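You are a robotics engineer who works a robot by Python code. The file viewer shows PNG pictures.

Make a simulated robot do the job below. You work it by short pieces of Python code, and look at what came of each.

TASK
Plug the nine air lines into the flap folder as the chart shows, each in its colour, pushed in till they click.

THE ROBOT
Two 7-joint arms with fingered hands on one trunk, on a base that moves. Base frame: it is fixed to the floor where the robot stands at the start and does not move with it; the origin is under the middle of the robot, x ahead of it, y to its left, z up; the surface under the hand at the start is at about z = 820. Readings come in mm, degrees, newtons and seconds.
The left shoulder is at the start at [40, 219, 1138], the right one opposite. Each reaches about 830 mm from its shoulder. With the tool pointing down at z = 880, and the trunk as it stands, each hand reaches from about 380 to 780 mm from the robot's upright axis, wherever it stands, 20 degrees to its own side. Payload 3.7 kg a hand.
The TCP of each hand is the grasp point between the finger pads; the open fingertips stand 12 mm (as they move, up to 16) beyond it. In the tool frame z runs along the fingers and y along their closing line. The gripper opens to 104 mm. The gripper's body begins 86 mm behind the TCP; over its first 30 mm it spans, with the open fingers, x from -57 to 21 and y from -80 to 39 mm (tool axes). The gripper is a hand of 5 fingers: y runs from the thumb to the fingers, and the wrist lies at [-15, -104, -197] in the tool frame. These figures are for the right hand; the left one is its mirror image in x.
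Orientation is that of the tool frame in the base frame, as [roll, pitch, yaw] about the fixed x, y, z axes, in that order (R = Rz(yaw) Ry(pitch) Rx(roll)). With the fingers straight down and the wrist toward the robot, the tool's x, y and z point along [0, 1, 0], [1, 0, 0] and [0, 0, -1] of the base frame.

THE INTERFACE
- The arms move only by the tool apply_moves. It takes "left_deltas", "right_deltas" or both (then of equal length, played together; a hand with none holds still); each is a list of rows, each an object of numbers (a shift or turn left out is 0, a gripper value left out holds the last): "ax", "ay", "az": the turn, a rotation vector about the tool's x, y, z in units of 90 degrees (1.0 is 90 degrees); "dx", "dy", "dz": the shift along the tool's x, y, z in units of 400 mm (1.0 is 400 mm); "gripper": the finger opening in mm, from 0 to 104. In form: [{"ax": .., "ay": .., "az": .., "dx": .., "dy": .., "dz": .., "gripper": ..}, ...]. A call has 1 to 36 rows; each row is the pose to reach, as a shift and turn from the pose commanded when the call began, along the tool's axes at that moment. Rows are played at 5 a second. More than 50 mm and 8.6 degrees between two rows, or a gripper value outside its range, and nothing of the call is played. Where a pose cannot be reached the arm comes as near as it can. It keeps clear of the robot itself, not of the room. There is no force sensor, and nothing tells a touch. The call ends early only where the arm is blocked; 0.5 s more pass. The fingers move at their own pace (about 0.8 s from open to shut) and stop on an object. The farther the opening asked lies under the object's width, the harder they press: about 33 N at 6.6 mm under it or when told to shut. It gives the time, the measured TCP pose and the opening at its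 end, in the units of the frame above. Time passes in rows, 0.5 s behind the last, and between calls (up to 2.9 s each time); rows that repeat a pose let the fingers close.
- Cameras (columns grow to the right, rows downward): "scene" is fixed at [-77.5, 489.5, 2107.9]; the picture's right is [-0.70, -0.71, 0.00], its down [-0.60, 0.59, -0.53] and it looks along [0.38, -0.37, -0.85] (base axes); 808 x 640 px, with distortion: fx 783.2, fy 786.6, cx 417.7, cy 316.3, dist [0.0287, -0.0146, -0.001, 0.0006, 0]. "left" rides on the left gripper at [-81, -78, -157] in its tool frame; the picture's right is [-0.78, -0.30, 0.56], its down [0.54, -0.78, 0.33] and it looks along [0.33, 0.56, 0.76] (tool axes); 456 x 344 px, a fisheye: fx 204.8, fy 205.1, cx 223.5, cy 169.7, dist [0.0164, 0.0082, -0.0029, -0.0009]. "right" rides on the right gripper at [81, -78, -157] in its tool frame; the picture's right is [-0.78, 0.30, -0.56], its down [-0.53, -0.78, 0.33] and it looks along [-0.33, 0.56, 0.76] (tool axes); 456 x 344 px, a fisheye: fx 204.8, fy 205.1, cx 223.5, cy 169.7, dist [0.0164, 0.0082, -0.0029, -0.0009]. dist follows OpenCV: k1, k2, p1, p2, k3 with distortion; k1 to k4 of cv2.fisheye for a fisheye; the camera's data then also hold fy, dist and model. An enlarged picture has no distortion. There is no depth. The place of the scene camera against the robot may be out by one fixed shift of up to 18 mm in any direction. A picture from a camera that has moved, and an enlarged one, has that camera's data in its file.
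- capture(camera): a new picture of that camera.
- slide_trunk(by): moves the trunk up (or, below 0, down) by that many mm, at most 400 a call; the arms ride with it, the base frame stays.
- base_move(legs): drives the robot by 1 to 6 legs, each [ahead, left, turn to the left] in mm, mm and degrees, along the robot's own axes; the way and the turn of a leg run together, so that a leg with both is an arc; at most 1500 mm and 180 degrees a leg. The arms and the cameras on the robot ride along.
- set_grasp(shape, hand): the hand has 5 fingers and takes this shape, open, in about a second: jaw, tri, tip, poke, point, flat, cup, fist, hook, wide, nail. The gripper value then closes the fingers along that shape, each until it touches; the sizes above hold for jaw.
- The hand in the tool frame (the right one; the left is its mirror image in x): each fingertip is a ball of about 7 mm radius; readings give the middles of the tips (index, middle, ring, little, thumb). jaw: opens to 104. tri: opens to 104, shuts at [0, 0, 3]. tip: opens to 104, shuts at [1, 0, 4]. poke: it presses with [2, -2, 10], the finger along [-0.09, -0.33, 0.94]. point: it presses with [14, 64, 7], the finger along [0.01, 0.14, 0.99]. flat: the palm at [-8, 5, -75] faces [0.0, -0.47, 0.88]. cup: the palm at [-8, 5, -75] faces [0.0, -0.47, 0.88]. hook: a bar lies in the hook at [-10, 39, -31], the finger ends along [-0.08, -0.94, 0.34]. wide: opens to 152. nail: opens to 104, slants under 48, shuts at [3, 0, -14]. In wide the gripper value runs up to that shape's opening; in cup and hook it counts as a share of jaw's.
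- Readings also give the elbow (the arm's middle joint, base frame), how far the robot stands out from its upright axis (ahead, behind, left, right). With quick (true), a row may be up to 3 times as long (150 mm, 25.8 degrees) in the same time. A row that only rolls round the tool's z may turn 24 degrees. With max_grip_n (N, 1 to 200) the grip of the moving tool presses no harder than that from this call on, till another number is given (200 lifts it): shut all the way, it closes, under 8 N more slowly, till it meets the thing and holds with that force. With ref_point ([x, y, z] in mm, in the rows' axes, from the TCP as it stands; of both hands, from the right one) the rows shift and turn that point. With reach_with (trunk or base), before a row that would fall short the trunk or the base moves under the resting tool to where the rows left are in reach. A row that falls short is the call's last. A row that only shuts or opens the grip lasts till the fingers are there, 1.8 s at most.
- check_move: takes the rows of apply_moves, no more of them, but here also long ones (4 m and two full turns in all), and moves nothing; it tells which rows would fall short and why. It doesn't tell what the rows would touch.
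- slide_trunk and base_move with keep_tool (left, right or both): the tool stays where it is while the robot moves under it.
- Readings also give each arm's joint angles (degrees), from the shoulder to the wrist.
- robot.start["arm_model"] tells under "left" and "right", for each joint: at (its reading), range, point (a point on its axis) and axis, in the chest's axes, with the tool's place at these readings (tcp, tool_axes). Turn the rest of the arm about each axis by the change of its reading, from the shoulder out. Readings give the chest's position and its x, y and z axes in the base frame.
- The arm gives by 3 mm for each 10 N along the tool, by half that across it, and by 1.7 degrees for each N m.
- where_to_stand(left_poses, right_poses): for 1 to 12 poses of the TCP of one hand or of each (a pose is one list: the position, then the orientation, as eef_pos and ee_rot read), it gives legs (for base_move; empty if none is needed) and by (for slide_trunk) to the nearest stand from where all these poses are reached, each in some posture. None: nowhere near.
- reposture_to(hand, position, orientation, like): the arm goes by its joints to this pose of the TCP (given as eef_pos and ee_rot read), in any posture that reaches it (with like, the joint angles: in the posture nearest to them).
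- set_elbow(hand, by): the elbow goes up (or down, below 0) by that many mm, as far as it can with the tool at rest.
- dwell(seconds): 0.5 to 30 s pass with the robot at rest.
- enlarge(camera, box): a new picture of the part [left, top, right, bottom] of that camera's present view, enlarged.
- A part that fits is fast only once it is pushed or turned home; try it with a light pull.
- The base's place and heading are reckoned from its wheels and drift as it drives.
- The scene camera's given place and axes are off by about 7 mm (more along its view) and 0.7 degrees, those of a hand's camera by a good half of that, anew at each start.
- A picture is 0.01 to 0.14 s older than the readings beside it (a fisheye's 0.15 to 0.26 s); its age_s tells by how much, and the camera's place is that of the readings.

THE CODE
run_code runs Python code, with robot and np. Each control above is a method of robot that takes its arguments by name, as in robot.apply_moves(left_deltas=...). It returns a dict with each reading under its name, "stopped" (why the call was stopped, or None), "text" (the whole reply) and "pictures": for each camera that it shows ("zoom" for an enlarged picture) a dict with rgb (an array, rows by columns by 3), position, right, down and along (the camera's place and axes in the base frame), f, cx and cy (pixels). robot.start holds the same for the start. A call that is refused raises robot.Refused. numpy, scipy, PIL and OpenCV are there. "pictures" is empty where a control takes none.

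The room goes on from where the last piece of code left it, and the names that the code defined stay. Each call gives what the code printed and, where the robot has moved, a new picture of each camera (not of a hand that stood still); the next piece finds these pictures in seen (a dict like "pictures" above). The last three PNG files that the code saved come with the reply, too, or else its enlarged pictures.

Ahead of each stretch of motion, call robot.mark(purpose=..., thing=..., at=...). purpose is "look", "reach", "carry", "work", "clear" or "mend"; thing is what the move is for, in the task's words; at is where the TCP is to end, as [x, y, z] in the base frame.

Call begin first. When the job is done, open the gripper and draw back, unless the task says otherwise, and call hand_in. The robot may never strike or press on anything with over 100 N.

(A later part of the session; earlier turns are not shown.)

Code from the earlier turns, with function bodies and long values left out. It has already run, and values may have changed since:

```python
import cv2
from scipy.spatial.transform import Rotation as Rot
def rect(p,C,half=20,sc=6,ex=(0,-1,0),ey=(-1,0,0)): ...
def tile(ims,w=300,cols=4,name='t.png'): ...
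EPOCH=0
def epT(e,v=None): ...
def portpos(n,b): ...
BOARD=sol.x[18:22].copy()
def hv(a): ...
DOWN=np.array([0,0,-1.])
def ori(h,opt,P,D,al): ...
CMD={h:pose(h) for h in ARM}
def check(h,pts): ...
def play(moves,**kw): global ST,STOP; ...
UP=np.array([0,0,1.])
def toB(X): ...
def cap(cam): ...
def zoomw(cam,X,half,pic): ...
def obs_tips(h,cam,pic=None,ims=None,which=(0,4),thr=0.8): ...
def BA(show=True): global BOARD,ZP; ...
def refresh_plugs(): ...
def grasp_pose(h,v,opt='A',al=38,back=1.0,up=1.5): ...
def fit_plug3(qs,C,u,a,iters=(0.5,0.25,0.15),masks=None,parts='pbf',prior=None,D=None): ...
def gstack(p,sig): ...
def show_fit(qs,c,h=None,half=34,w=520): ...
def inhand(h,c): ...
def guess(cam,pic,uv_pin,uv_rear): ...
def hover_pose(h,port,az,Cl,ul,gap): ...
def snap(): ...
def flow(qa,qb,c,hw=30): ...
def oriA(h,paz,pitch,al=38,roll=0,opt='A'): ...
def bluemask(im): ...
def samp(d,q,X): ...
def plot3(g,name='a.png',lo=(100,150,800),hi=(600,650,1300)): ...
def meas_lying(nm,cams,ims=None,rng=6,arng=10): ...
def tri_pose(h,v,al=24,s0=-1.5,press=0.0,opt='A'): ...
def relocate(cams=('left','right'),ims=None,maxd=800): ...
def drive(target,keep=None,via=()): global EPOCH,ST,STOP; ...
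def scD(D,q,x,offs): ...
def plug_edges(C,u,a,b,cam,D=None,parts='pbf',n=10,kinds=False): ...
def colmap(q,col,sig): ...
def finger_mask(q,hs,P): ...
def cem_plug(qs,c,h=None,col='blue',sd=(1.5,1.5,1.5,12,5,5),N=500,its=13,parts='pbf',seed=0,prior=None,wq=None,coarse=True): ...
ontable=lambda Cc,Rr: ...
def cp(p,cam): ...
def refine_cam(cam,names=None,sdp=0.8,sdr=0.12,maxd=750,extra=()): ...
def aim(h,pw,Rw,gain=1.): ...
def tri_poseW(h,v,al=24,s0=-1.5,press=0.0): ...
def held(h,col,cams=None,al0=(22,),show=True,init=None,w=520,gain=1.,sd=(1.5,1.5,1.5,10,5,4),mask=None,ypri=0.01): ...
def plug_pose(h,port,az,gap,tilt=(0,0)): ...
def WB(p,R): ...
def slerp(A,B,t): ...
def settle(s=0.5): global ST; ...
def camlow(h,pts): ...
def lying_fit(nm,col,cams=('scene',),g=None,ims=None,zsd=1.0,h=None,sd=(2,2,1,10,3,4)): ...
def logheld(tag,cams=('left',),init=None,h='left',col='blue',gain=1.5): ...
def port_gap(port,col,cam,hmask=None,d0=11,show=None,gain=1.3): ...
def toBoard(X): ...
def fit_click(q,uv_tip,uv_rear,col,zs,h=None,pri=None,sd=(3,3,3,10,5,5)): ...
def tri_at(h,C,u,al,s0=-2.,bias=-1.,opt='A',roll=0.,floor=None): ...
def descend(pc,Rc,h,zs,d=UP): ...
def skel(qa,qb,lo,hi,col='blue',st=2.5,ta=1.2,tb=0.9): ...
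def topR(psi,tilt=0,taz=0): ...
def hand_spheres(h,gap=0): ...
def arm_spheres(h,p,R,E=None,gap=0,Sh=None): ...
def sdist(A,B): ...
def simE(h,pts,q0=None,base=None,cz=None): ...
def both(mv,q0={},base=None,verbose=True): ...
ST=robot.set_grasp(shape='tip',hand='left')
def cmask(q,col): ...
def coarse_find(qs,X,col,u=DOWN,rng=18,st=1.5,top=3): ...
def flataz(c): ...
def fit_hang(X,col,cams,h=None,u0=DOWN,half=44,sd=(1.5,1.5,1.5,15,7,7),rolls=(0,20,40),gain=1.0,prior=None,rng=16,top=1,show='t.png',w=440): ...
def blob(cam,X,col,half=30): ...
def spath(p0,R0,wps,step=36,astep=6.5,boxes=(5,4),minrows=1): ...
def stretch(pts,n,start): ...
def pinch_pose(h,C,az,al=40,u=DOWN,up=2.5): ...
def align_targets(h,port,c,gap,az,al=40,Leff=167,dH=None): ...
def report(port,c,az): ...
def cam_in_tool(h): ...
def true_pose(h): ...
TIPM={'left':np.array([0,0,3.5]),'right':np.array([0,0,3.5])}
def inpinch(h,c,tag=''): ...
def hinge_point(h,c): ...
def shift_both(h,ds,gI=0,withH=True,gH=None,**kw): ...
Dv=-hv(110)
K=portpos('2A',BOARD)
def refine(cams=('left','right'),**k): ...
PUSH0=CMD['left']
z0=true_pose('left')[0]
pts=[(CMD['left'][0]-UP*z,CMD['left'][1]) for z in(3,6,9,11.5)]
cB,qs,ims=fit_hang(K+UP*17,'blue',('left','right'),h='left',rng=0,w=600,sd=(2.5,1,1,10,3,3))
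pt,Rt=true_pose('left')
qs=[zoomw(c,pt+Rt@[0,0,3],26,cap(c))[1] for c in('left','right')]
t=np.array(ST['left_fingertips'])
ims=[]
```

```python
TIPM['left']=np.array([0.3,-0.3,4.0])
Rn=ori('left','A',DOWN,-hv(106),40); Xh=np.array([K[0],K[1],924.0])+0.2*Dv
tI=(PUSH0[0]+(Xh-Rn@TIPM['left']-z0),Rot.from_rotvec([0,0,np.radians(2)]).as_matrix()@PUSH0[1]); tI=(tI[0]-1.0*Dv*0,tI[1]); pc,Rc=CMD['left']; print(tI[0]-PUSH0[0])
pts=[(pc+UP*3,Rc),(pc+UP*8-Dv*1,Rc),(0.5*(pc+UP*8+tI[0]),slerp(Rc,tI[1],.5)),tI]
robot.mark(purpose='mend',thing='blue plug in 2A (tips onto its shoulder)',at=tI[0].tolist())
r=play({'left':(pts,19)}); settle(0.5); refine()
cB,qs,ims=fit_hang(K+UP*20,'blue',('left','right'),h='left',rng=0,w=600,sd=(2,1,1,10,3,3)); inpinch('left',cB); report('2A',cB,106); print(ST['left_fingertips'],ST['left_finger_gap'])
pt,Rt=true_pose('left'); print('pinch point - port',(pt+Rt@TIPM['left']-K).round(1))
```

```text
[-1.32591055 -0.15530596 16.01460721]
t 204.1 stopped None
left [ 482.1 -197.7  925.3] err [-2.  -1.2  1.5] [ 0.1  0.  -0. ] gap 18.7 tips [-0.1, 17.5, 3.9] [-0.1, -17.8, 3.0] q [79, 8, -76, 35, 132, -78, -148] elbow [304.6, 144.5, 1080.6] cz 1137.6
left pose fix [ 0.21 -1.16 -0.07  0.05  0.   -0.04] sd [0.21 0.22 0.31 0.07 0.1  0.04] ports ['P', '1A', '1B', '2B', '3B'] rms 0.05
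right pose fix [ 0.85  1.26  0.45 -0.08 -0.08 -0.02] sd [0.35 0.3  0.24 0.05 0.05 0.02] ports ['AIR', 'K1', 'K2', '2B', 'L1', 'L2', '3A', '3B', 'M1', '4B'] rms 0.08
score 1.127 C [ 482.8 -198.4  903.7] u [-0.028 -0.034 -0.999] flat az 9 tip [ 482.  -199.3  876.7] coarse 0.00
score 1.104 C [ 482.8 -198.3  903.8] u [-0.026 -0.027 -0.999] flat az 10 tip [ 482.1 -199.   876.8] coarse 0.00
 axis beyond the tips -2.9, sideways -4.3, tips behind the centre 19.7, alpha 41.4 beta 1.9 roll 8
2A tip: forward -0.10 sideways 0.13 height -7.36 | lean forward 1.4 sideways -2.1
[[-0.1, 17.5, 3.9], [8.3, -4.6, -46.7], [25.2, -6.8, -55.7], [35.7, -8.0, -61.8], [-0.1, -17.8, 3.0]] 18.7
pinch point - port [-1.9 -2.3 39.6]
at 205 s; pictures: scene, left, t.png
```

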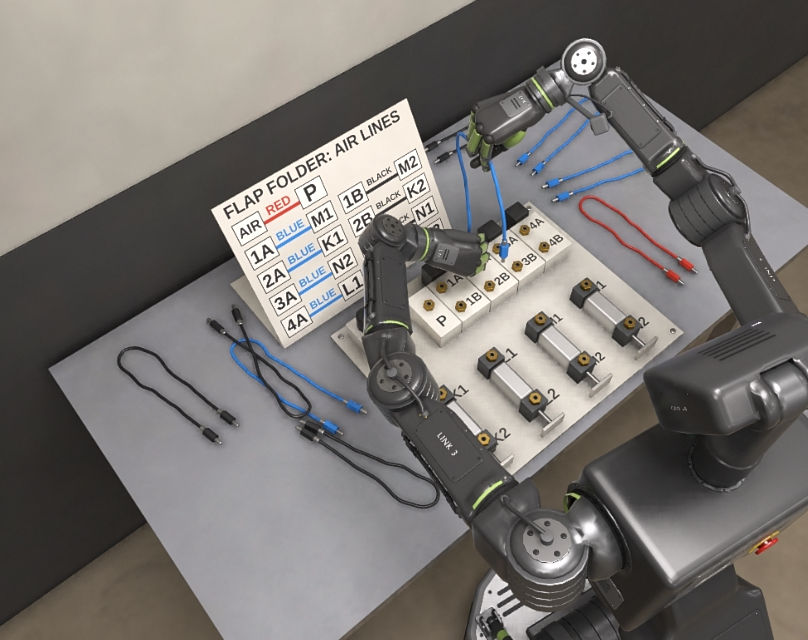

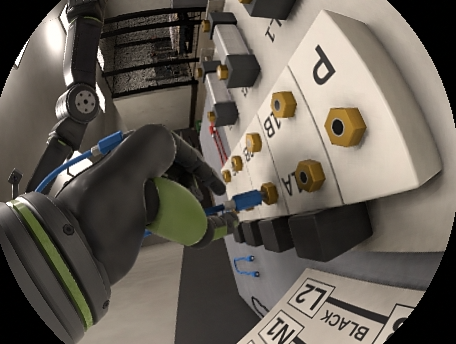

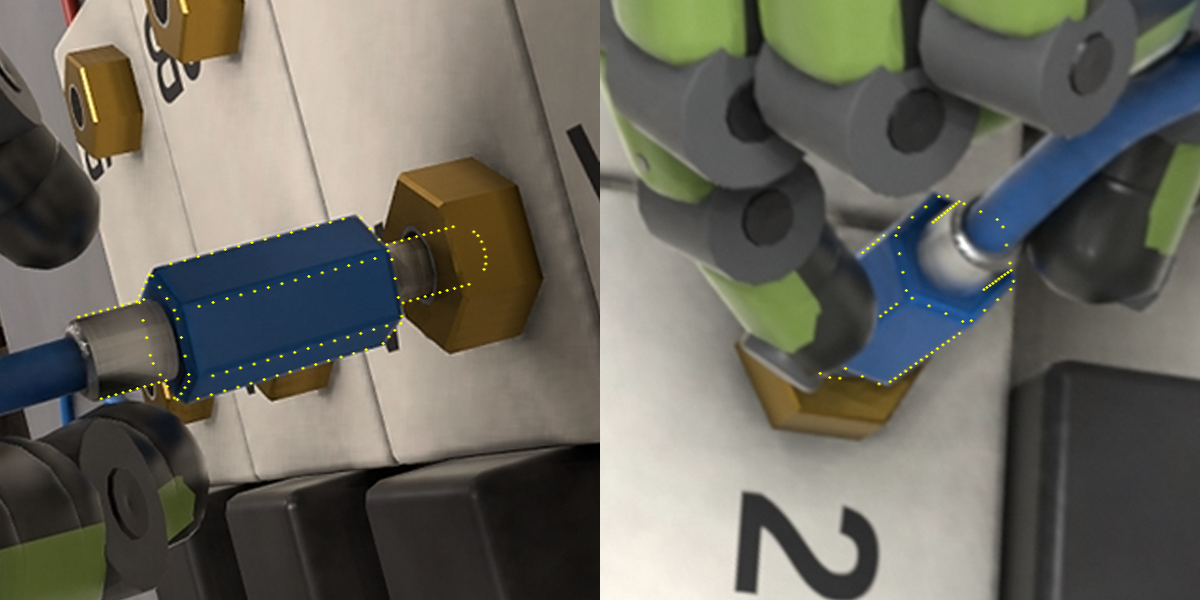

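```python
pc,Rc=CMD['left']; t1=(pc+[1.7,3.1,-0.3],Rc)
r=play({'left':([t1,t1,t1],[19,12,5])}); settle(0.5); refine()
cB,qs,ims=fit_hang(K+UP*20,'blue',('left','right'),h='left',rng=0,w=600,sd=(2,1,1,10,3,3)); inpinch('left',cB); report('2A',cB,106); print(ST['left_fingertips'],ST['left_finger_gap'])
pt,Rt=true_pose('left'); print('pinch point - port',(pt+Rt@TIPM['left']-K).round(1))
```

```text
t 205.8 stopped None
left [ 483.  -194.9  924.7] err [-2.8 -1.5  1.2] [ 0.1  0.  -0.1] gap 9.7 tips [-1.4, 9.0, 2.5] [-0.9, -7.0, 0.6] q [79, 8, -75, 34, 132, -79, -149] elbow [302.7, 145.3, 1079.7] cz 1137.6
left pose fix [ 1.43 -1.84 -0.58  0.06 -0.05  0.01] sd [0.23 0.26 0.35 0.09 0.1  0.06] ports ['P', '1A', '1B', '2B'] rms 0.05
right pose fix [ 0.87  1.34  0.48 -0.08 -0.08 -0.02] sd [0.35 0.3  0.24 0.05 0.05 0.02] ports ['AIR', 'K1', 'K2', '2B', 'L1', 'L2', '3A', '3B', 'M1', '4B'] rms 0.08
score 1.149 C [ 481.  -198.3  904.1] u [ 0.04  -0.035 -0.999] flat az 11 tip [ 482.1 -199.2  877.2] coarse 0.00
score 1.149 C [ 481.  -198.3  904.1] u [ 0.04  -0.035 -0.999] flat az 11 tip [ 482.1 -199.2  877.1] coarse 0.00
 axis beyond the tips -1.1, sideways 1.1, tips behind the centre 19.3, alpha 42.5 beta -1.9 roll 5
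2A tip: forward -0.16 sideways 0.22 height -6.95 | lean forward 2.5 sideways 1.7
[[-1.4, 9.0, 2.5], [7.3, -2.7, -56.1], [24.8, -6.0, -64.7], [35.0, -6.7, -69.9], [-1.5, -9.3, 1.8]] 7.0
pinch point - port [-0.3  1.  39.3]
at 206 s; pictures: scene, left, t.png
```

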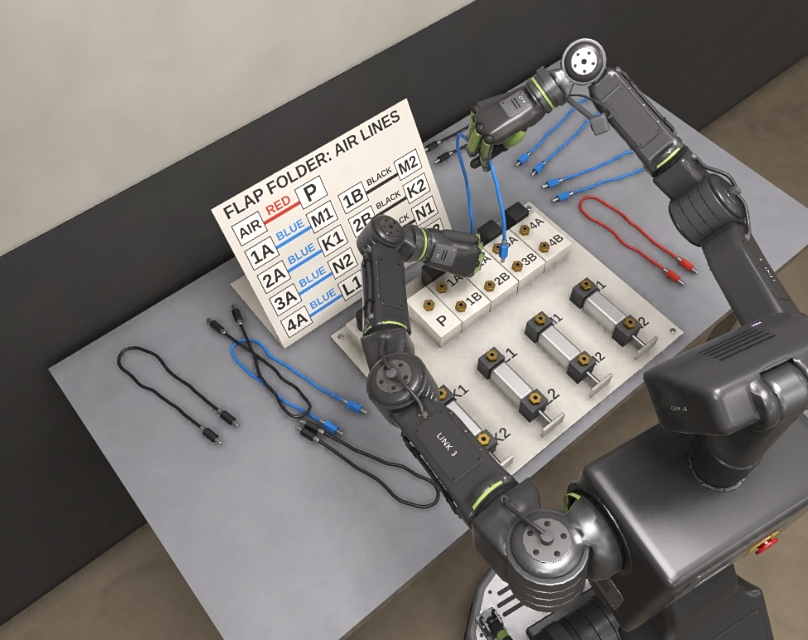

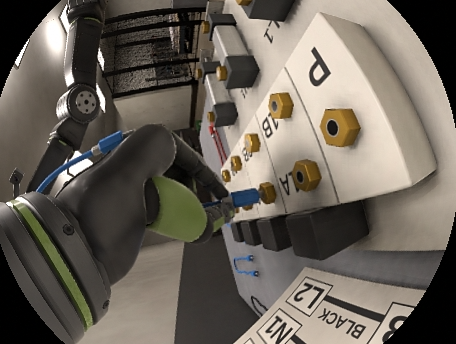

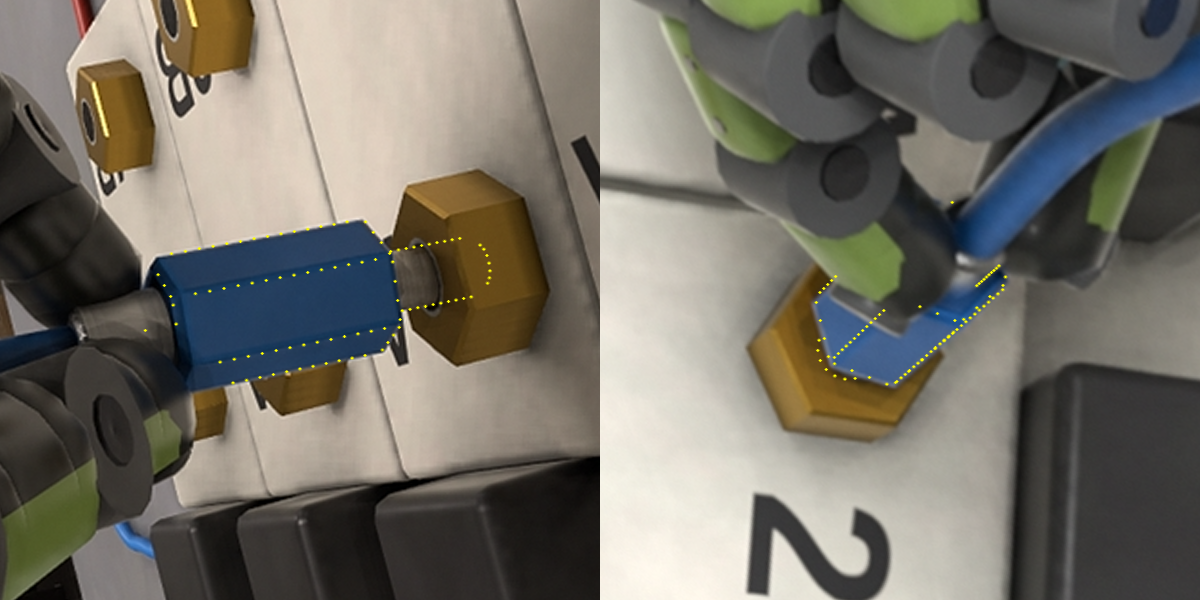

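```python
PUSH0=CMD['left']; z0=true_pose('left')[0]
pts=[(CMD['left'][0]-UP*z+Dv*min(z,6)/6*0.5,CMD['left'][1]) for z in(3,6,9,12)]
robot.mark(purpose='work',thing='press blue plug home in 2A',at=pts[-1][0].tolist())
r=play({'left':(pts,None)})
refine(); print('hand moved',(true_pose('left')[0]-z0).round(1))
cB,qs,ims=fit_hang(K+UP*16,'blue',('left','right'),h='left',rng=0,w=600,sd=(2.5,1,1,10,3,3)); inpinch('left',cB); report('2A',cB,106); print(ST['left_fingertips'],ST['left_finger_gap'])
```

```text
t 207.6 stopped None
left [ 482.7 -196.1  918.9] err [-3.3 -2.2  7.4] [-0.5 -0.  -0.3] gap 5.5 tips [-1.2, 9.3, 3.6] [2.5, -9.7, 1.2] q [78, 7, -75, 33, 132, -79, -150] elbow [300.1, 144.0, 1076.6] cz 1139.1
left pose fix [ 0.69 -1.79  1.2  -0.04  0.03  0.07] sd [0.21 0.25 0.31 0.07 0.1  0.04] ports ['P', '1A', '1B', '2B', '3B'] rms 0.04
right pose fix [ 0.34  0.8  -0.11 -0.    0.03  0.07] sd [0.34 0.29 0.23 0.04 0.05 0.02] ports ['AIR', 'K1', 'K2', '2B', 'L1', 'L2', '3A', '3B', 'M1', '4B'] rms 0.06
hand moved [-0.7 -0.3 -4.8]
score 1.100 C [ 481.  -200.   901.9] u [ 0.038  0.032 -0.999] flat az 8 tip [ 482.1 -199.1  875. ] coarse 0.00
score 1.099 C [ 481.  -200.   901.9] u [ 0.037  0.031 -0.999] flat az 8 tip [ 482.  -199.2  875. ] coarse 0.00
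 axis beyond the tips 1.6, sideways 1.0, tips behind the centre 16.7, alpha 38.1 beta -2.8 roll 8
2A tip: forward -0.22 sideways 0.21 height -9.13 | lean forward -1.1 sideways 2.6
[[-1.2, 9.3, 3.6], [8.2, -3.3, -57.9], [25.3, -5.5, -65.6], [36.7, -6.8, -70.8], [2.5, -9.7, 1.2]] 5.5
at 208 s; pictures: scene, left, t.png
```

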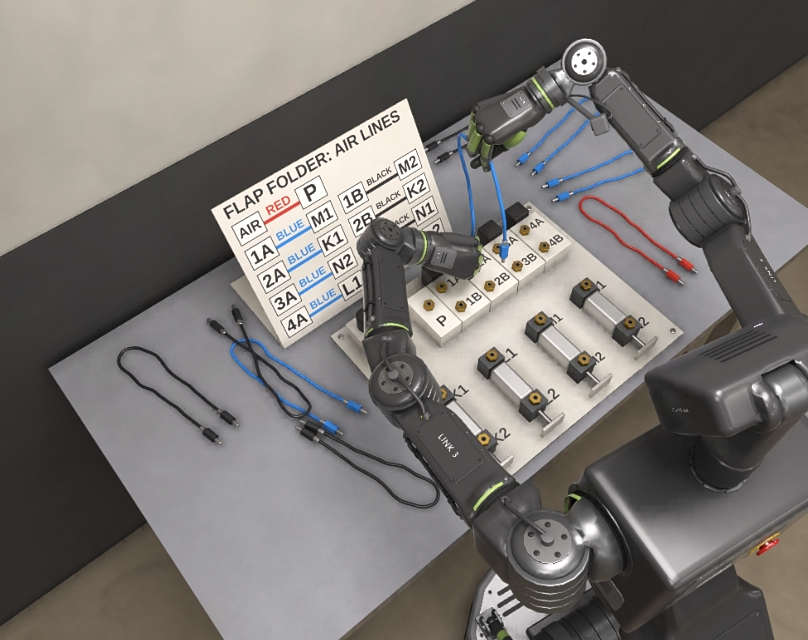

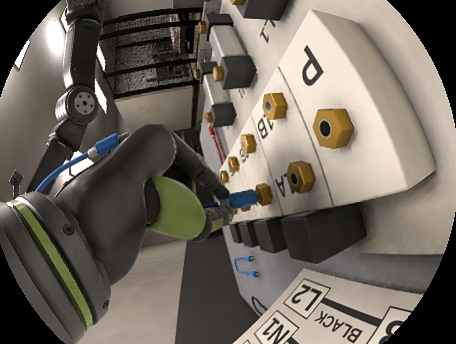

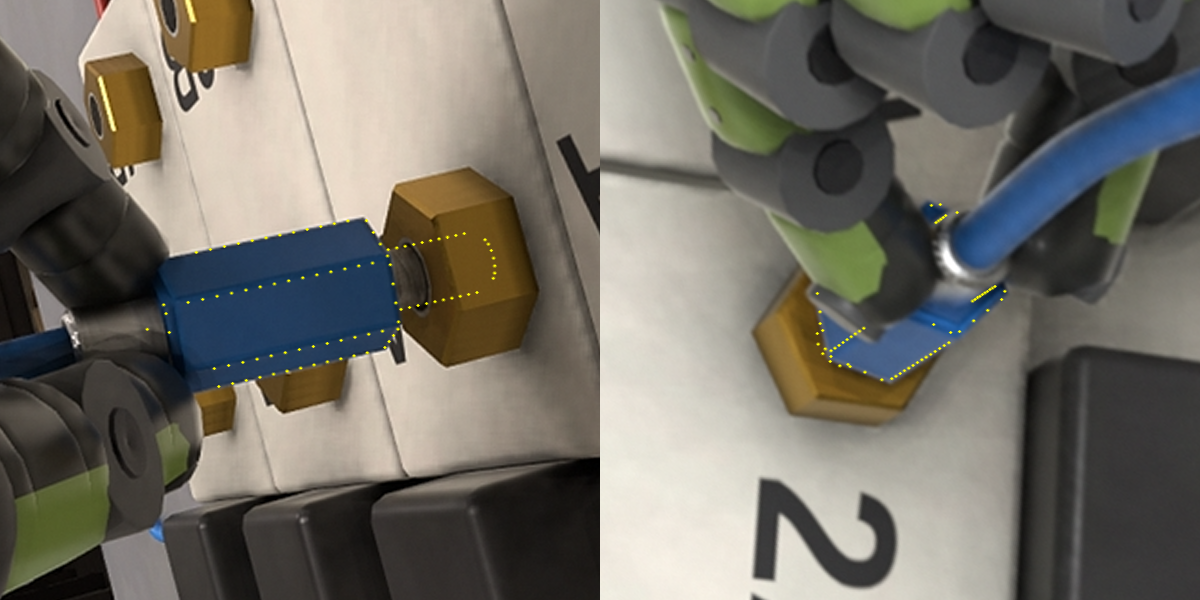

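```python
def look_seat(port,col,h,az,d0,cams=('left','right'),show='t.png'):
    K=portpos(port,BOARD); refine(cams)
    pri=lambda Cc,Rr:0.02*(((Cc+(27-d0/2)*Rr[:,:,0])[:,:2]-K[:2])**2).sum(1)/0.5**2
    c,qs,ims=fit_hang(K+UP*(27-d0),col,cams,h=h,rng=0,w=500,sd=(2.5,.7,.7,10,3,3),prior=pri,half=34,show=show); report(port,c,az); return c,ims
cB,i0=look_seat('2A','blue','left',106,10); print('hand moved',(true_pose('left')[0]-z0).round(1))
pts=[(PUSH0[0]-UP*z+Dv*0.5,PUSH0[1]) for z in(14,16)]
r=play({'left':(pts,None)})
cB,i1=look_seat('2A','blue','left',106,11); print('hand moved',(true_pose('left')[0]-z0).round(1)); inpinch('left',cB); tile(i0+i1,500,2)
```

```text
score 1.084 C [ 481.  -200.2  901.9] u [ 0.037  0.035 -0.999] flat az 8 tip [ 482.  -199.2  874.9] coarse 0.00
score 1.084 C [ 481.  -200.2  901.8] u [ 0.037  0.035 -0.999] flat az 8 tip [ 482.  -199.2  874.9] coarse 0.00
2A tip: forward -0.17 sideways 0.17 height -9.22 | lean forward -1.3 sideways 2.6
hand moved [-0.7 -0.3 -4.8]
t 208.5 stopped None
left [ 483.1 -194.1  917.5] err [-2.9 -0.2 10. ] [-0.8  0.1 -0.2] gap 4.3 tips [-1.2, 9.8, 3.4] [1.7, -10.2, 3.8] q [78, 7, -74, 32, 132, -79, -151] elbow [304.0, 140.6, 1075.2] cz 1138.1
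left pose fix [-0.8   0.31 -0.65  0.09 -0.01 -0.  ] sd [0.22 0.26 0.33 0.09 0.1  0.06] ports ['P', '1A', '1B', '2B'] rms 0.03
right pose fix [ 0.14  0.7   0.   -0.   -0.    0.08] sd [0.33 0.29 0.23 0.04 0.05 0.02] ports ['AIR', 'K1', 'K2', '2B', 'L1', 'L2', '3A', '3B', 'M1', '4B'] rms 0.04
score 1.006 C [ 481.4 -200.7  901.2] u [ 0.024  0.058 -0.998] flat az 10 tip [ 482.  -199.1  874.2] coarse 0.00
score 1.006 C [ 481.4 -200.7  901.2] u [ 0.024  0.058 -0.998] flat az 10 tip [ 482.  -199.1  874.2] coarse 0.00
2A tip: forward -0.26 sideways 0.22 height -9.90 | lean forward -2.8 sideways 2.3
hand moved [-0.3 -0.3 -7.3]
 axis beyond the tips 2.7, sideways 1.0, tips behind the centre 14.9, alpha 36.3 beta -2.6 roll 6
at 208 s; pictures: scene, t.png
```

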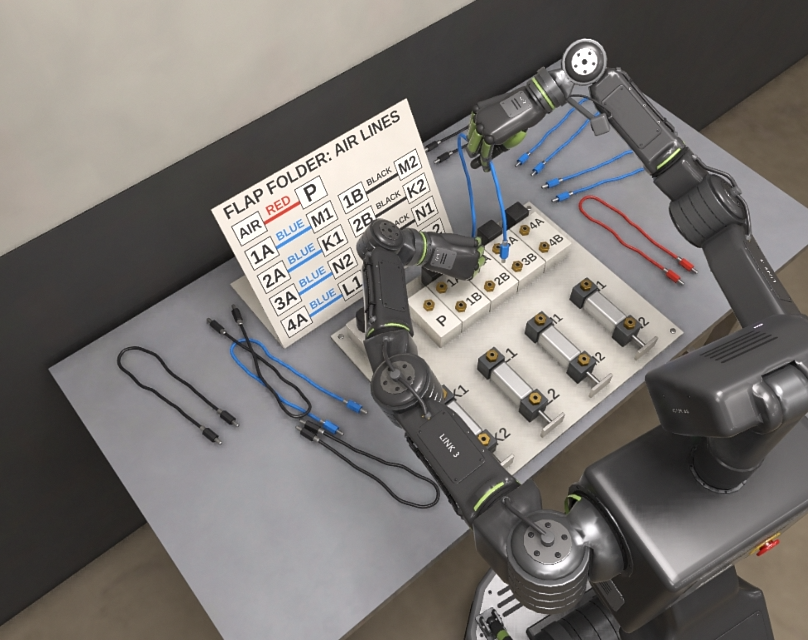

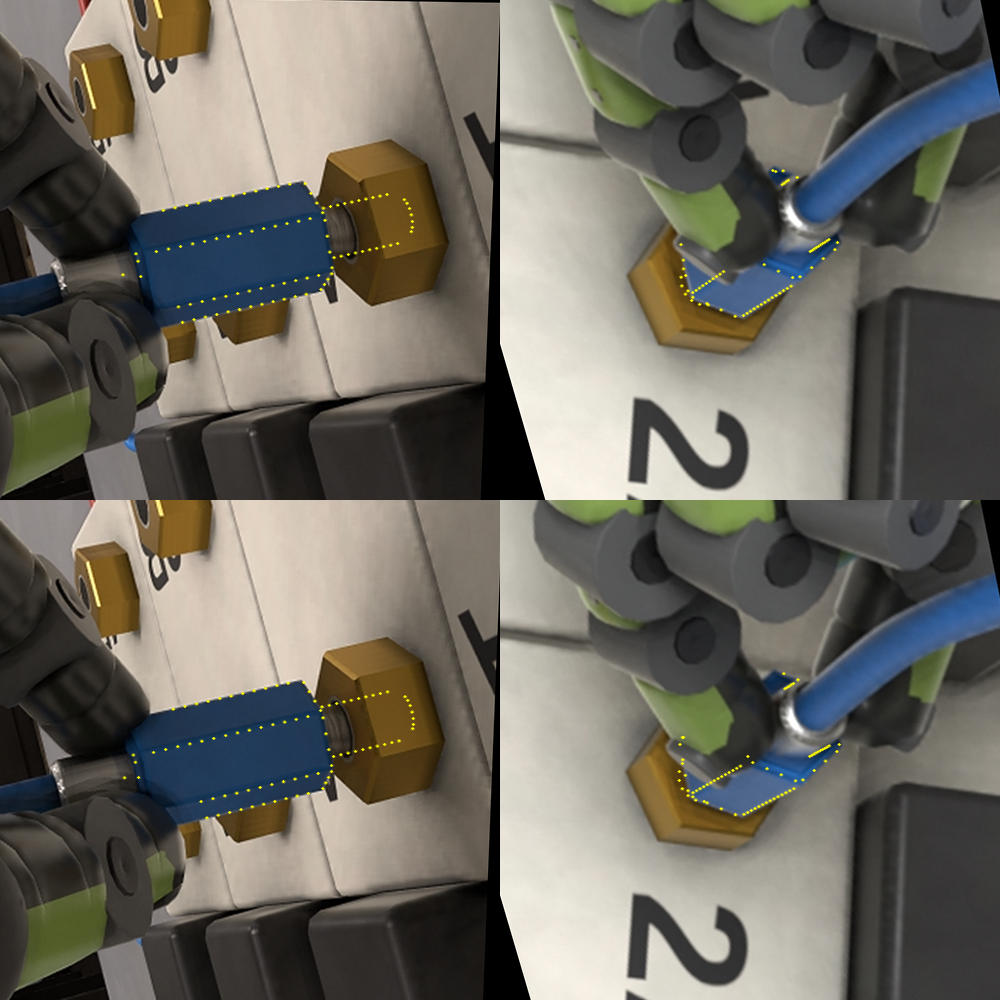

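```python
pts=[(PUSH0[0]-UP*z+Dv*f,PUSH0[1]) for z,f in((17,1.6),(18.5,2),(20,2))]
r=play({'left':(pts,None)})
cB,i1=look_seat('2A','blue','left',106,11.5); print('hand moved',(true_pose('left')[0]-z0).round(1)); inpinch('left',cB)
```

```text
t 209.6 stopped None
left [ 484.4 -195.5  911.9] err [-2.1 -0.2  8.4] [-0.5 -0.2 -0.1] gap 6.1 tips [-1.5, 12.8, 5.0] [4.9, -10.7, 1.5] q [78, 6, -74, 30, 132, -80, -152] elbow [302.0, 135.1, 1075.0] cz 1138.2
left pose fix [-0.27 -0.82  0.93 -0.01  0.04 -0.15] sd [0.21 0.26 0.29 0.06 0.1  0.04] ports ['P', '1A', '1B', '2B', '3B'] rms 0.04
right pose fix [-0.38  0.39 -0.46 -0.08 -0.01  0.05] sd [0.34 0.29 0.23 0.04 0.05 0.02] ports ['AIR', 'K1', 'K2', '2B', 'L1', 'L2', '3A', '3B', 'M1', '4B'] rms 0.04
score 1.039 C [ 482.7 -201.   900.8] u [-0.038  0.069 -0.997] flat az 11 tip [ 481.7 -199.1  873.9] coarse 0.00
score 1.039 C [ 482.7 -201.   900.8] u [-0.037  0.071 -0.997] flat az 10 tip [ 481.7 -199.1  873.9] coarse 0.00
2A tip: forward -0.39 sideways -0.12 height -10.22 | lean forward -4.4 sideways -1.0
hand moved [  1.6   0.4 -12.2]
 axis beyond the tips 3.5, sideways 1.1, tips behind the centre 10.3, alpha 34.8 beta 0.7 roll 6
at 210 s; pictures: scene, left, t.png
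```

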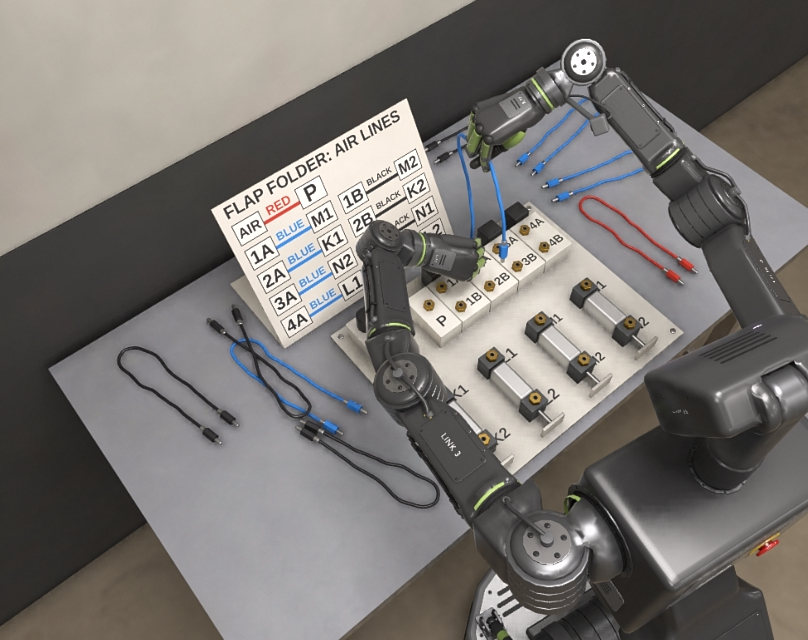

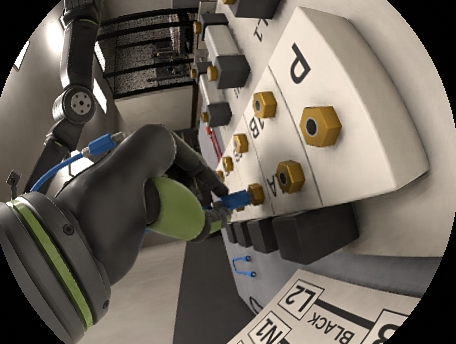

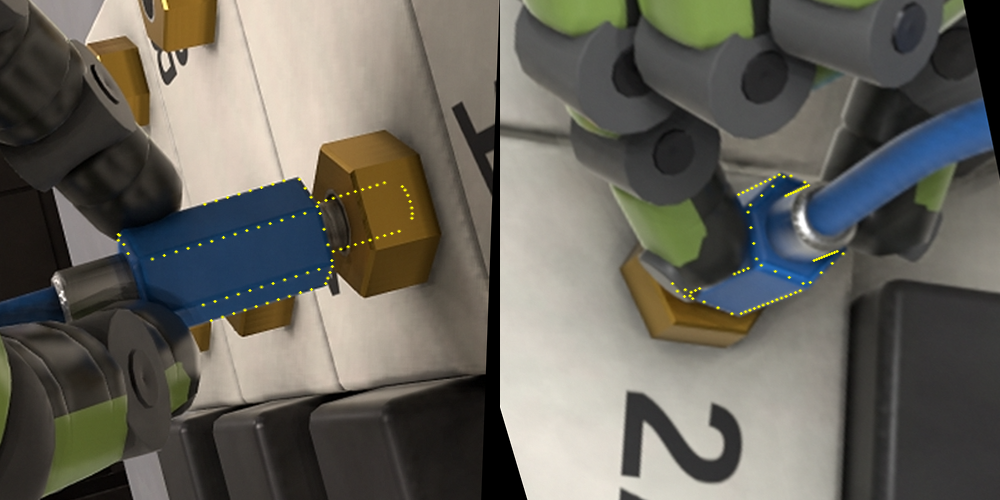

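```python
pc,Rc=CMD['left']
TRIM={'left':np.array([2.0,-0.3,4.2]),'right':np.array([-2.0,-0.3,4.2])}
# true pose when unloaded at PUSH0 was z0
Xt=np.array([K[0],K[1],884.1+27-9.5+5.5]); Rt0=epT(EPOCH)[0]@PUSH0[1]
tgt=PUSH0[0]+(Xt-Rt0@TRIM['left']-z0); print(tgt-PUSH0[0])
pts=[(pc+UP*5-Dv,Rc),(tgt+UP*2,Rc),(tgt,Rc)]
robot.mark(purpose='mend',thing='blue plug in 2A (three-finger grip)',at=tgt.tolist())
r=play({'left':(pts,[26,34,40])})
ST=robot.set_grasp(shape='tri',hand='left'); settle(0.5)
cB,i1=look_seat('2A','blue','left',106,9.5); pt,Rt=true_pose('left'); print('grip point - port',(pt+Rt@TRIM['left']-K).round(1),ST['left_fingertips'])
```

```text
[ -0.03330075   0.16617963 -17.52451072]
t 210.8 stopped None
left [ 484.8 -194.8  909. ] err [-1.  -1.5  3. ] [-0. -0. -0.] gap 39.8 tips [-0.2, 27.7, 3.5] [0.9, -29.2, 2.4] q [77, 7, -74, 32, 131, -79, -151] elbow [299.9, 141.0, 1073.4] cz 1137.8
left pose fix [ 0.23 -0.5  -0.69  0.03 -0.03 -0.01] sd [0.21 0.28 0.3  0.09 0.1  0.06] ports ['P', '1A', '1B', '2B'] rms 0.02
right pose fix [ 0.64  1.4  -0.68 -0.04 -0.06  0.01] sd [0.34 0.29 0.21 0.04 0.05 0.01] ports ['AIR', 'K1', 'K2', 'L1', 'L2', '3A', '3B', 'M1', '4A', '4B'] rms 0.05
score 1.089 C [ 482.6 -200.1  901. ] u [-0.024  0.031 -0.999] flat az 9 tip [ 481.9 -199.3  874. ] coarse 0.00
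score 1.088 C [ 482.6 -200.1  901. ] u [-0.025  0.031 -0.999] flat az 9 tip [ 481.9 -199.3  874. ] coarse 0.00
2A tip: forward -0.15 sideways 0.04 height -10.09 | lean forward -2.1 sideways -0.8
grip point - port [ 0.9  1.  23.7] [[-9.1, 59.4, 3.4], [9.8, 59.3, 4.0], [24.8, -6.3, -55.2], [36.2, -7.8, -62.6], [0.6, -59.1, 1.8]]
at 212 s; pictures: scene, left, t.png
```

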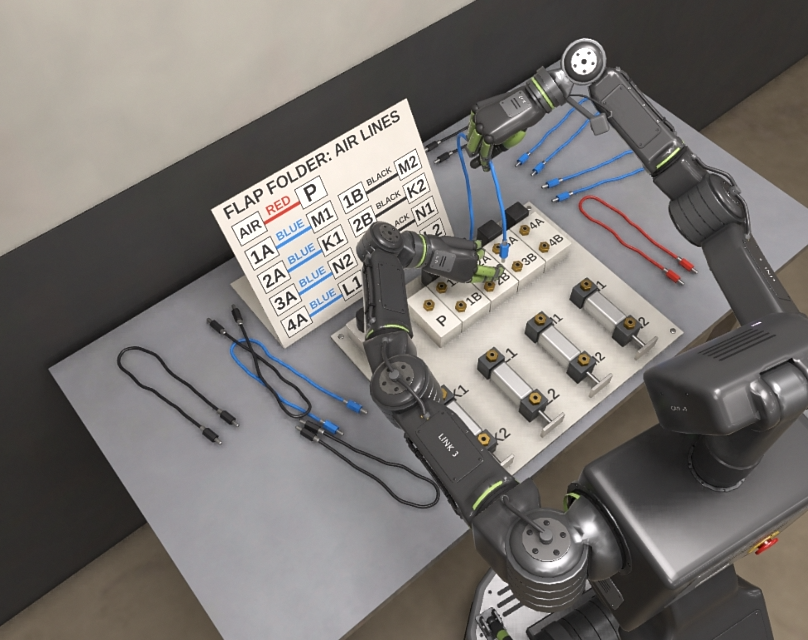

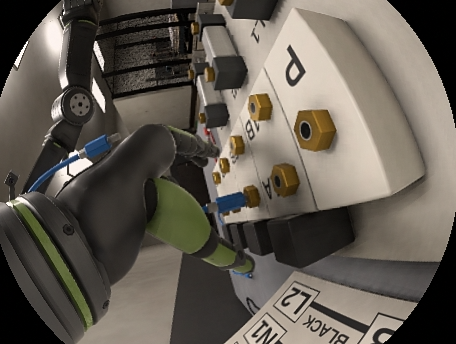

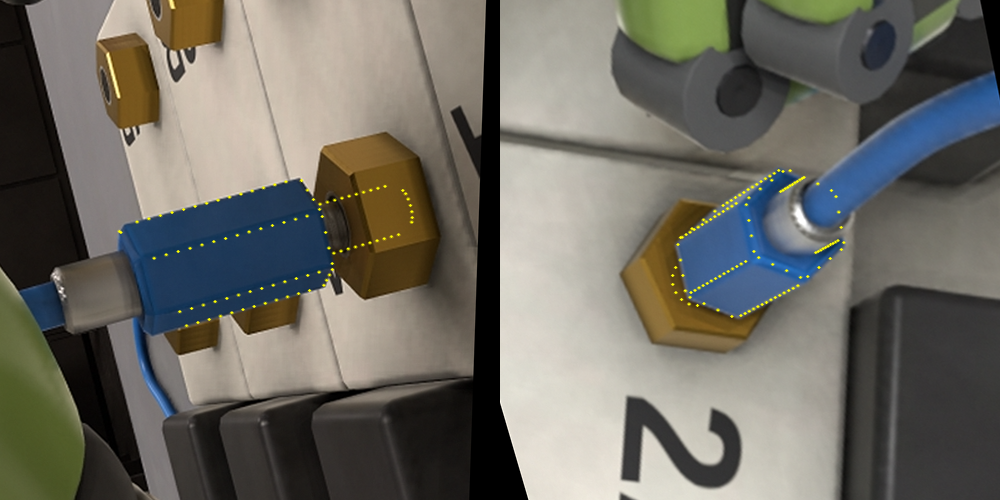

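```python
TRIM={'left':np.array([0.5,-0.3,4.2]),'right':np.array([-0.5,-0.3,4.2])}
pt,Rt=true_pose('left'); d=np.array([K[0],K[1],K[2]+22.5])-(pt+Rt@TRIM['left']); print(d)
t1=(CMD['left'][0]+d,CMD['left'][1])
robot.mark(purpose='reach',thing='blue plug in 2A (three-finger grip)',at=t1[0].tolist())
r=play({'left':([t1,t1,t1,t1],[70,40,20,0])},max_grip_n=200); settle(0.5)
cB,i1=look_seat('2A','blue','left',106,10); inpinch('left',cB); pt,Rt=true_pose('left'); print('grip point - port',(pt+Rt@TRIM['left']-K).round(1),ST['left_fingertips'],ST['left_finger_gap'])
```

```text
[-0.64774671 -1.93304353 -0.09488642]
t 214.9 stopped None
left [ 484.4 -196.2  907.2] err [-0.7 -1.   1.3] [-0.2  0.1 -0.2] gap 14.7 tips [-9.4, 9.2, 3.9] [-0.4, -18.9, 3.0] q [77, 7, -74, 32, 131, -79, -151] elbow [303.9, 140.3, 1073.9] cz 1137.8
left pose fix [ 0.15 -0.66 -0.22  0.06 -0.03  0.03] sd [0.21 0.27 0.3  0.09 0.1  0.06] ports ['P', '1A', '1B', '2B'] rms 0.03
right pose fix [ 0.84  1.56 -0.8  -0.04 -0.06  0.  ] sd [0.34 0.28 0.2  0.04 0.05 0.01] ports ['AIR', 'K1', 'K2', '2B', 'L1', 'L2', '3A', '3B', 'M1', '4A', '4B'] rms 0.05
score 0.898 C [ 482.2 -199.6  901.3] u [-0.021 -0.014 -1.   ] flat az 10 tip [ 481.7 -200.   874.3] coarse 0.00
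score 0.898 C [ 482.2 -199.6  901.3] u [-0.021 -0.014 -1.   ] flat az 10 tip [ 481.7 -199.9  874.3] coarse 0.00
2A tip: forward 0.45 sideways -0.36 height -9.77 | lean forward 0.5 sideways -1.4
 axis beyond the tips 0.8, sideways -0.4, tips behind the centre 4.9, alpha 40.3 beta 1.1 roll 6
grip point - port [-0.1  0.3 22.1] [[-8.7, 7.6, 3.2], [10.0, 8.4, 1.5], [24.7, -7.1, -61.3], [36.4, -7.8, -65.8], [-1.4, -11.8, 2.0]] 10.2
at 215 s; pictures: scene, left, t.png
```

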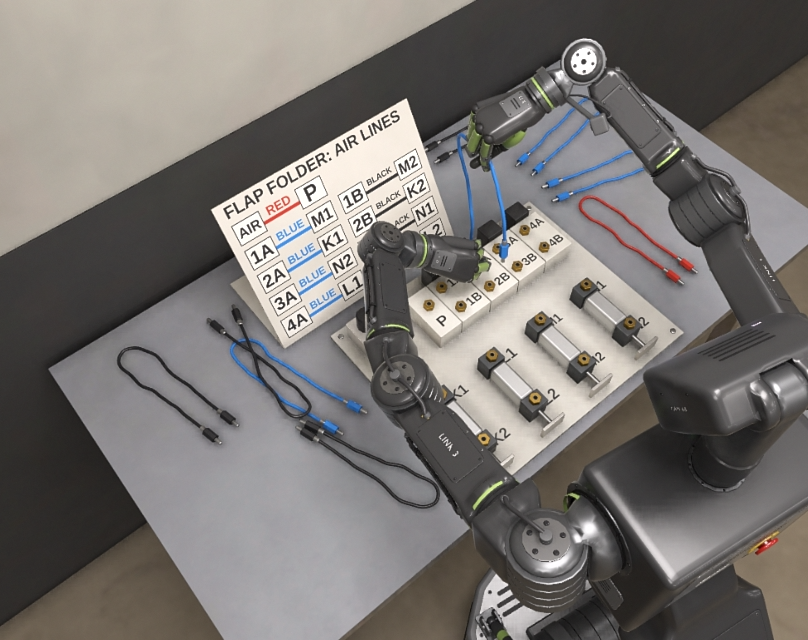

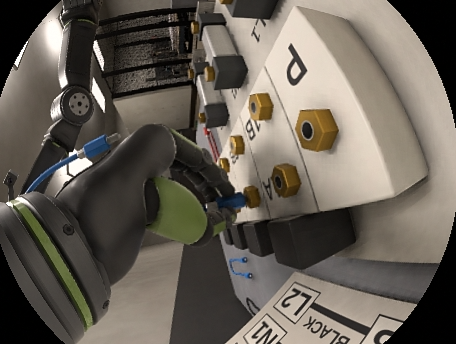

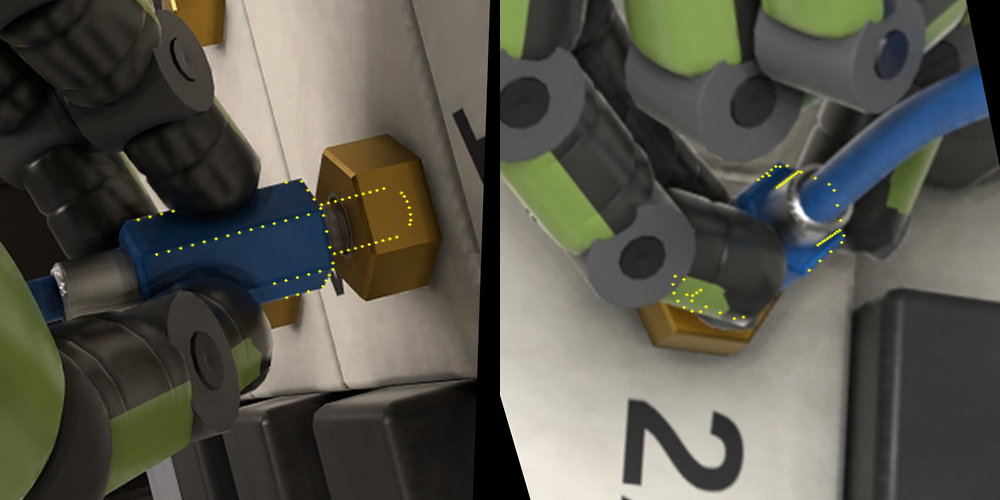

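```python
PUSH0=CMD['left']; z0=true_pose('left')[0]
pts=[(PUSH0[0]-UP*z,PUSH0[1]) for z in(4,8,10.5)]
robot.mark(purpose='work',thing='press blue plug home in 2A',at=pts[-1][0].tolist())
r=play({'left':(pts,None)})
cB,i1=look_seat('2A','blue','left',106,11.5); print('hand moved',(true_pose('left')[0]-z0).round(1)); inpinch('left',cB); print(ST['left_fingertips'],ST['left_finger_gap'])
port_gap('2A','blue','left','left',d0=11)
```

```text
t 216.6 stopped None
left [ 482.1 -194.7  903.9] err [-3.   0.5  8.5] [-0.8  0.  -0.1] gap 8.1 tips [-9.4, 5.7, 3.0] [1.5, -12.5, 1.1] q [77, 6, -74, 30, 131, -79, -152] elbow [300.3, 136.6, 1069.3] cz 1138.9
left pose fix [-0.65 -1.38 -0.64  0.14 -0.28  0.08] sd [0.24 0.32 0.34 0.1  0.16 0.07] ports ['P', '1A', '1B', '2B'] rms 0.18
right pose fix [ 0.4   2.07  0.47 -0.02  0.02 -0.  ] sd [0.33 0.29 0.2  0.04 0.05 0.01] ports ['AIR', 'K1', 'K2', '2B', 'L1', 'L2', '3A', '3B', 'M1', '4A', '4B'] rms 0.06
score 0.781 C [ 480.7 -201.1  898.7] u [ 0.032  0.073 -0.997] flat az 5 tip [ 481.6 -199.1  871.8] coarse 0.00
score 0.781 C [ 480.7 -201.1  898.7] u [ 0.032  0.074 -0.997] flat az 5 tip [ 481.6 -199.1  871.8] coarse 0.00
2A tip: forward -0.38 sideways -0.24 height -12.31 | lean forward -3.5 sideways 2.9
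hand moved [-1.9  0.2 -3.5]
 axis beyond the tips 2.8, sideways 0.1, tips behind the centre 3.9, alpha 36.0 beta -3.3 roll 11
[[-9.4, 5.7, 3.0], [11.8, 9.3, 2.2], [25.2, -4.2, -65.9], [36.4, -4.7, -70.3], [1.5, -12.5, 1.1]] 8.1
2A left barrel front over port 2.39 tilt [ 0.2 -0.5] score 1.58 [np.float64(2.4), np.float64(2.4), np.float64(2.4), np.float64(2.4)]
at 219 s; pictures: scene, left, t.png
```

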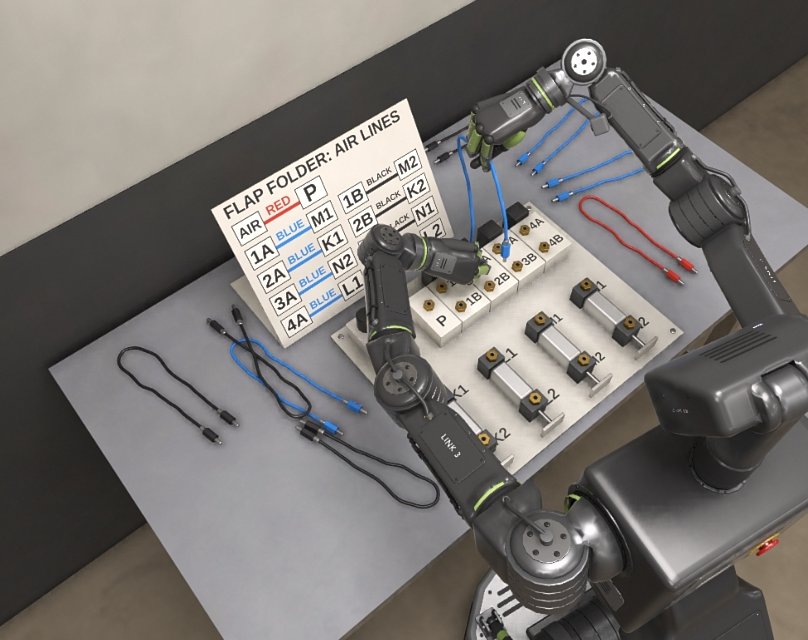

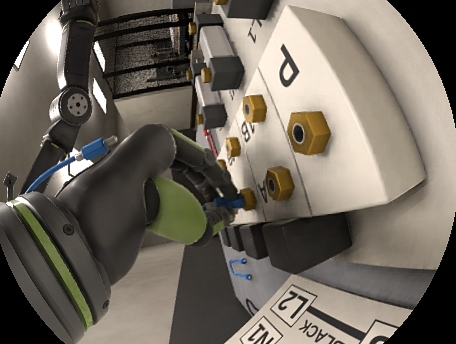

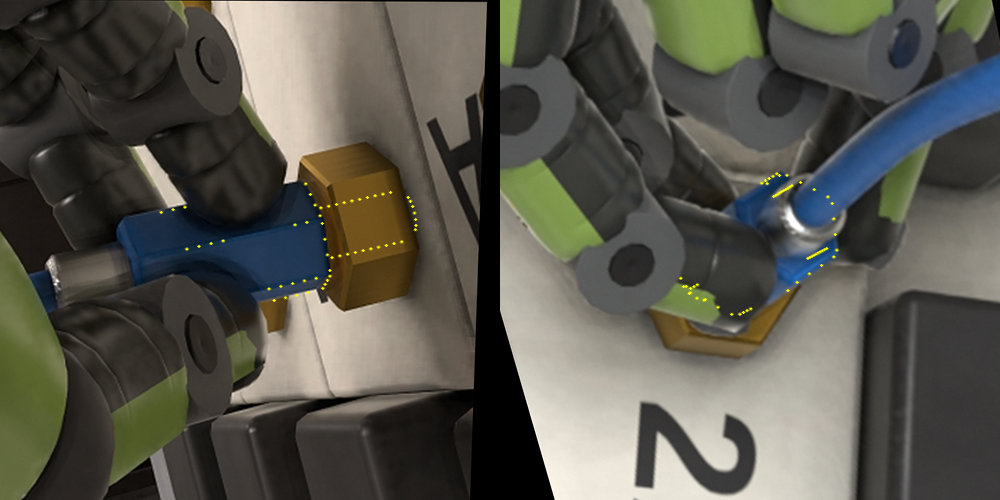

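```python
print('hand moved',(true_pose('left')[0]-z0).round(1))
pts=[(PUSH0[0]-UP*z+[1.0,0,0],PUSH0[1]) for z in(13,15.5)]
r=play({'left':(pts,None)})
refine_cam('left',['P','1A','1B']); ims=[]; port_gap('2A','blue','left','left',d0=12,show=ims); print('hand moved',(true_pose('left')[0]-z0).round(1)); print(ST['left_fingertips'],ST['left_finger_gap'])
q=zoomw('left',K+UP*5,18,cap('left'))[1]; tile(ims+[np.clip(q['rgb']*1.5,0,255).astype(np.uint8)],600,2)
```

```text
hand moved [-1.9  0.2 -3.5]
t 219.8 stopped None
left [ 484.3 -195.   902.1] err [-1.8  0.2 11.7] [-0.5  0.2 -0.2] gap 7.7 tips [-8.5, 7.3, 2.2] [-0.2, -12.5, 2.8] q [76, 5, -74, 28, 131, -80, -154] elbow [299.6, 131.7, 1072.0] cz 1136.9
left pose fix [ 0.46 -0.78  0.06  0.02 -0.02  0.04] sd [0.23 0.31 0.29 0.11 0.1  0.09] ports ['P', '1A', '1B'] rms 0.04
2A left barrel front over port 0.41 tilt [-2.3 -5.7] score 1.38 [np.float64(0.4), np.float64(0.4), np.float64(0.4), np.float64(0.4)]
hand moved [-0.4  0.6 -5.9]
[[-8.5, 7.3, 2.2], [9.7, 8.3, 2.3], [25.2, -4.2, -65.9], [36.4, -4.7, -70.3], [-0.2, -12.5, 2.8]] 7.7
at 220 s; pictures: scene, t.png
```

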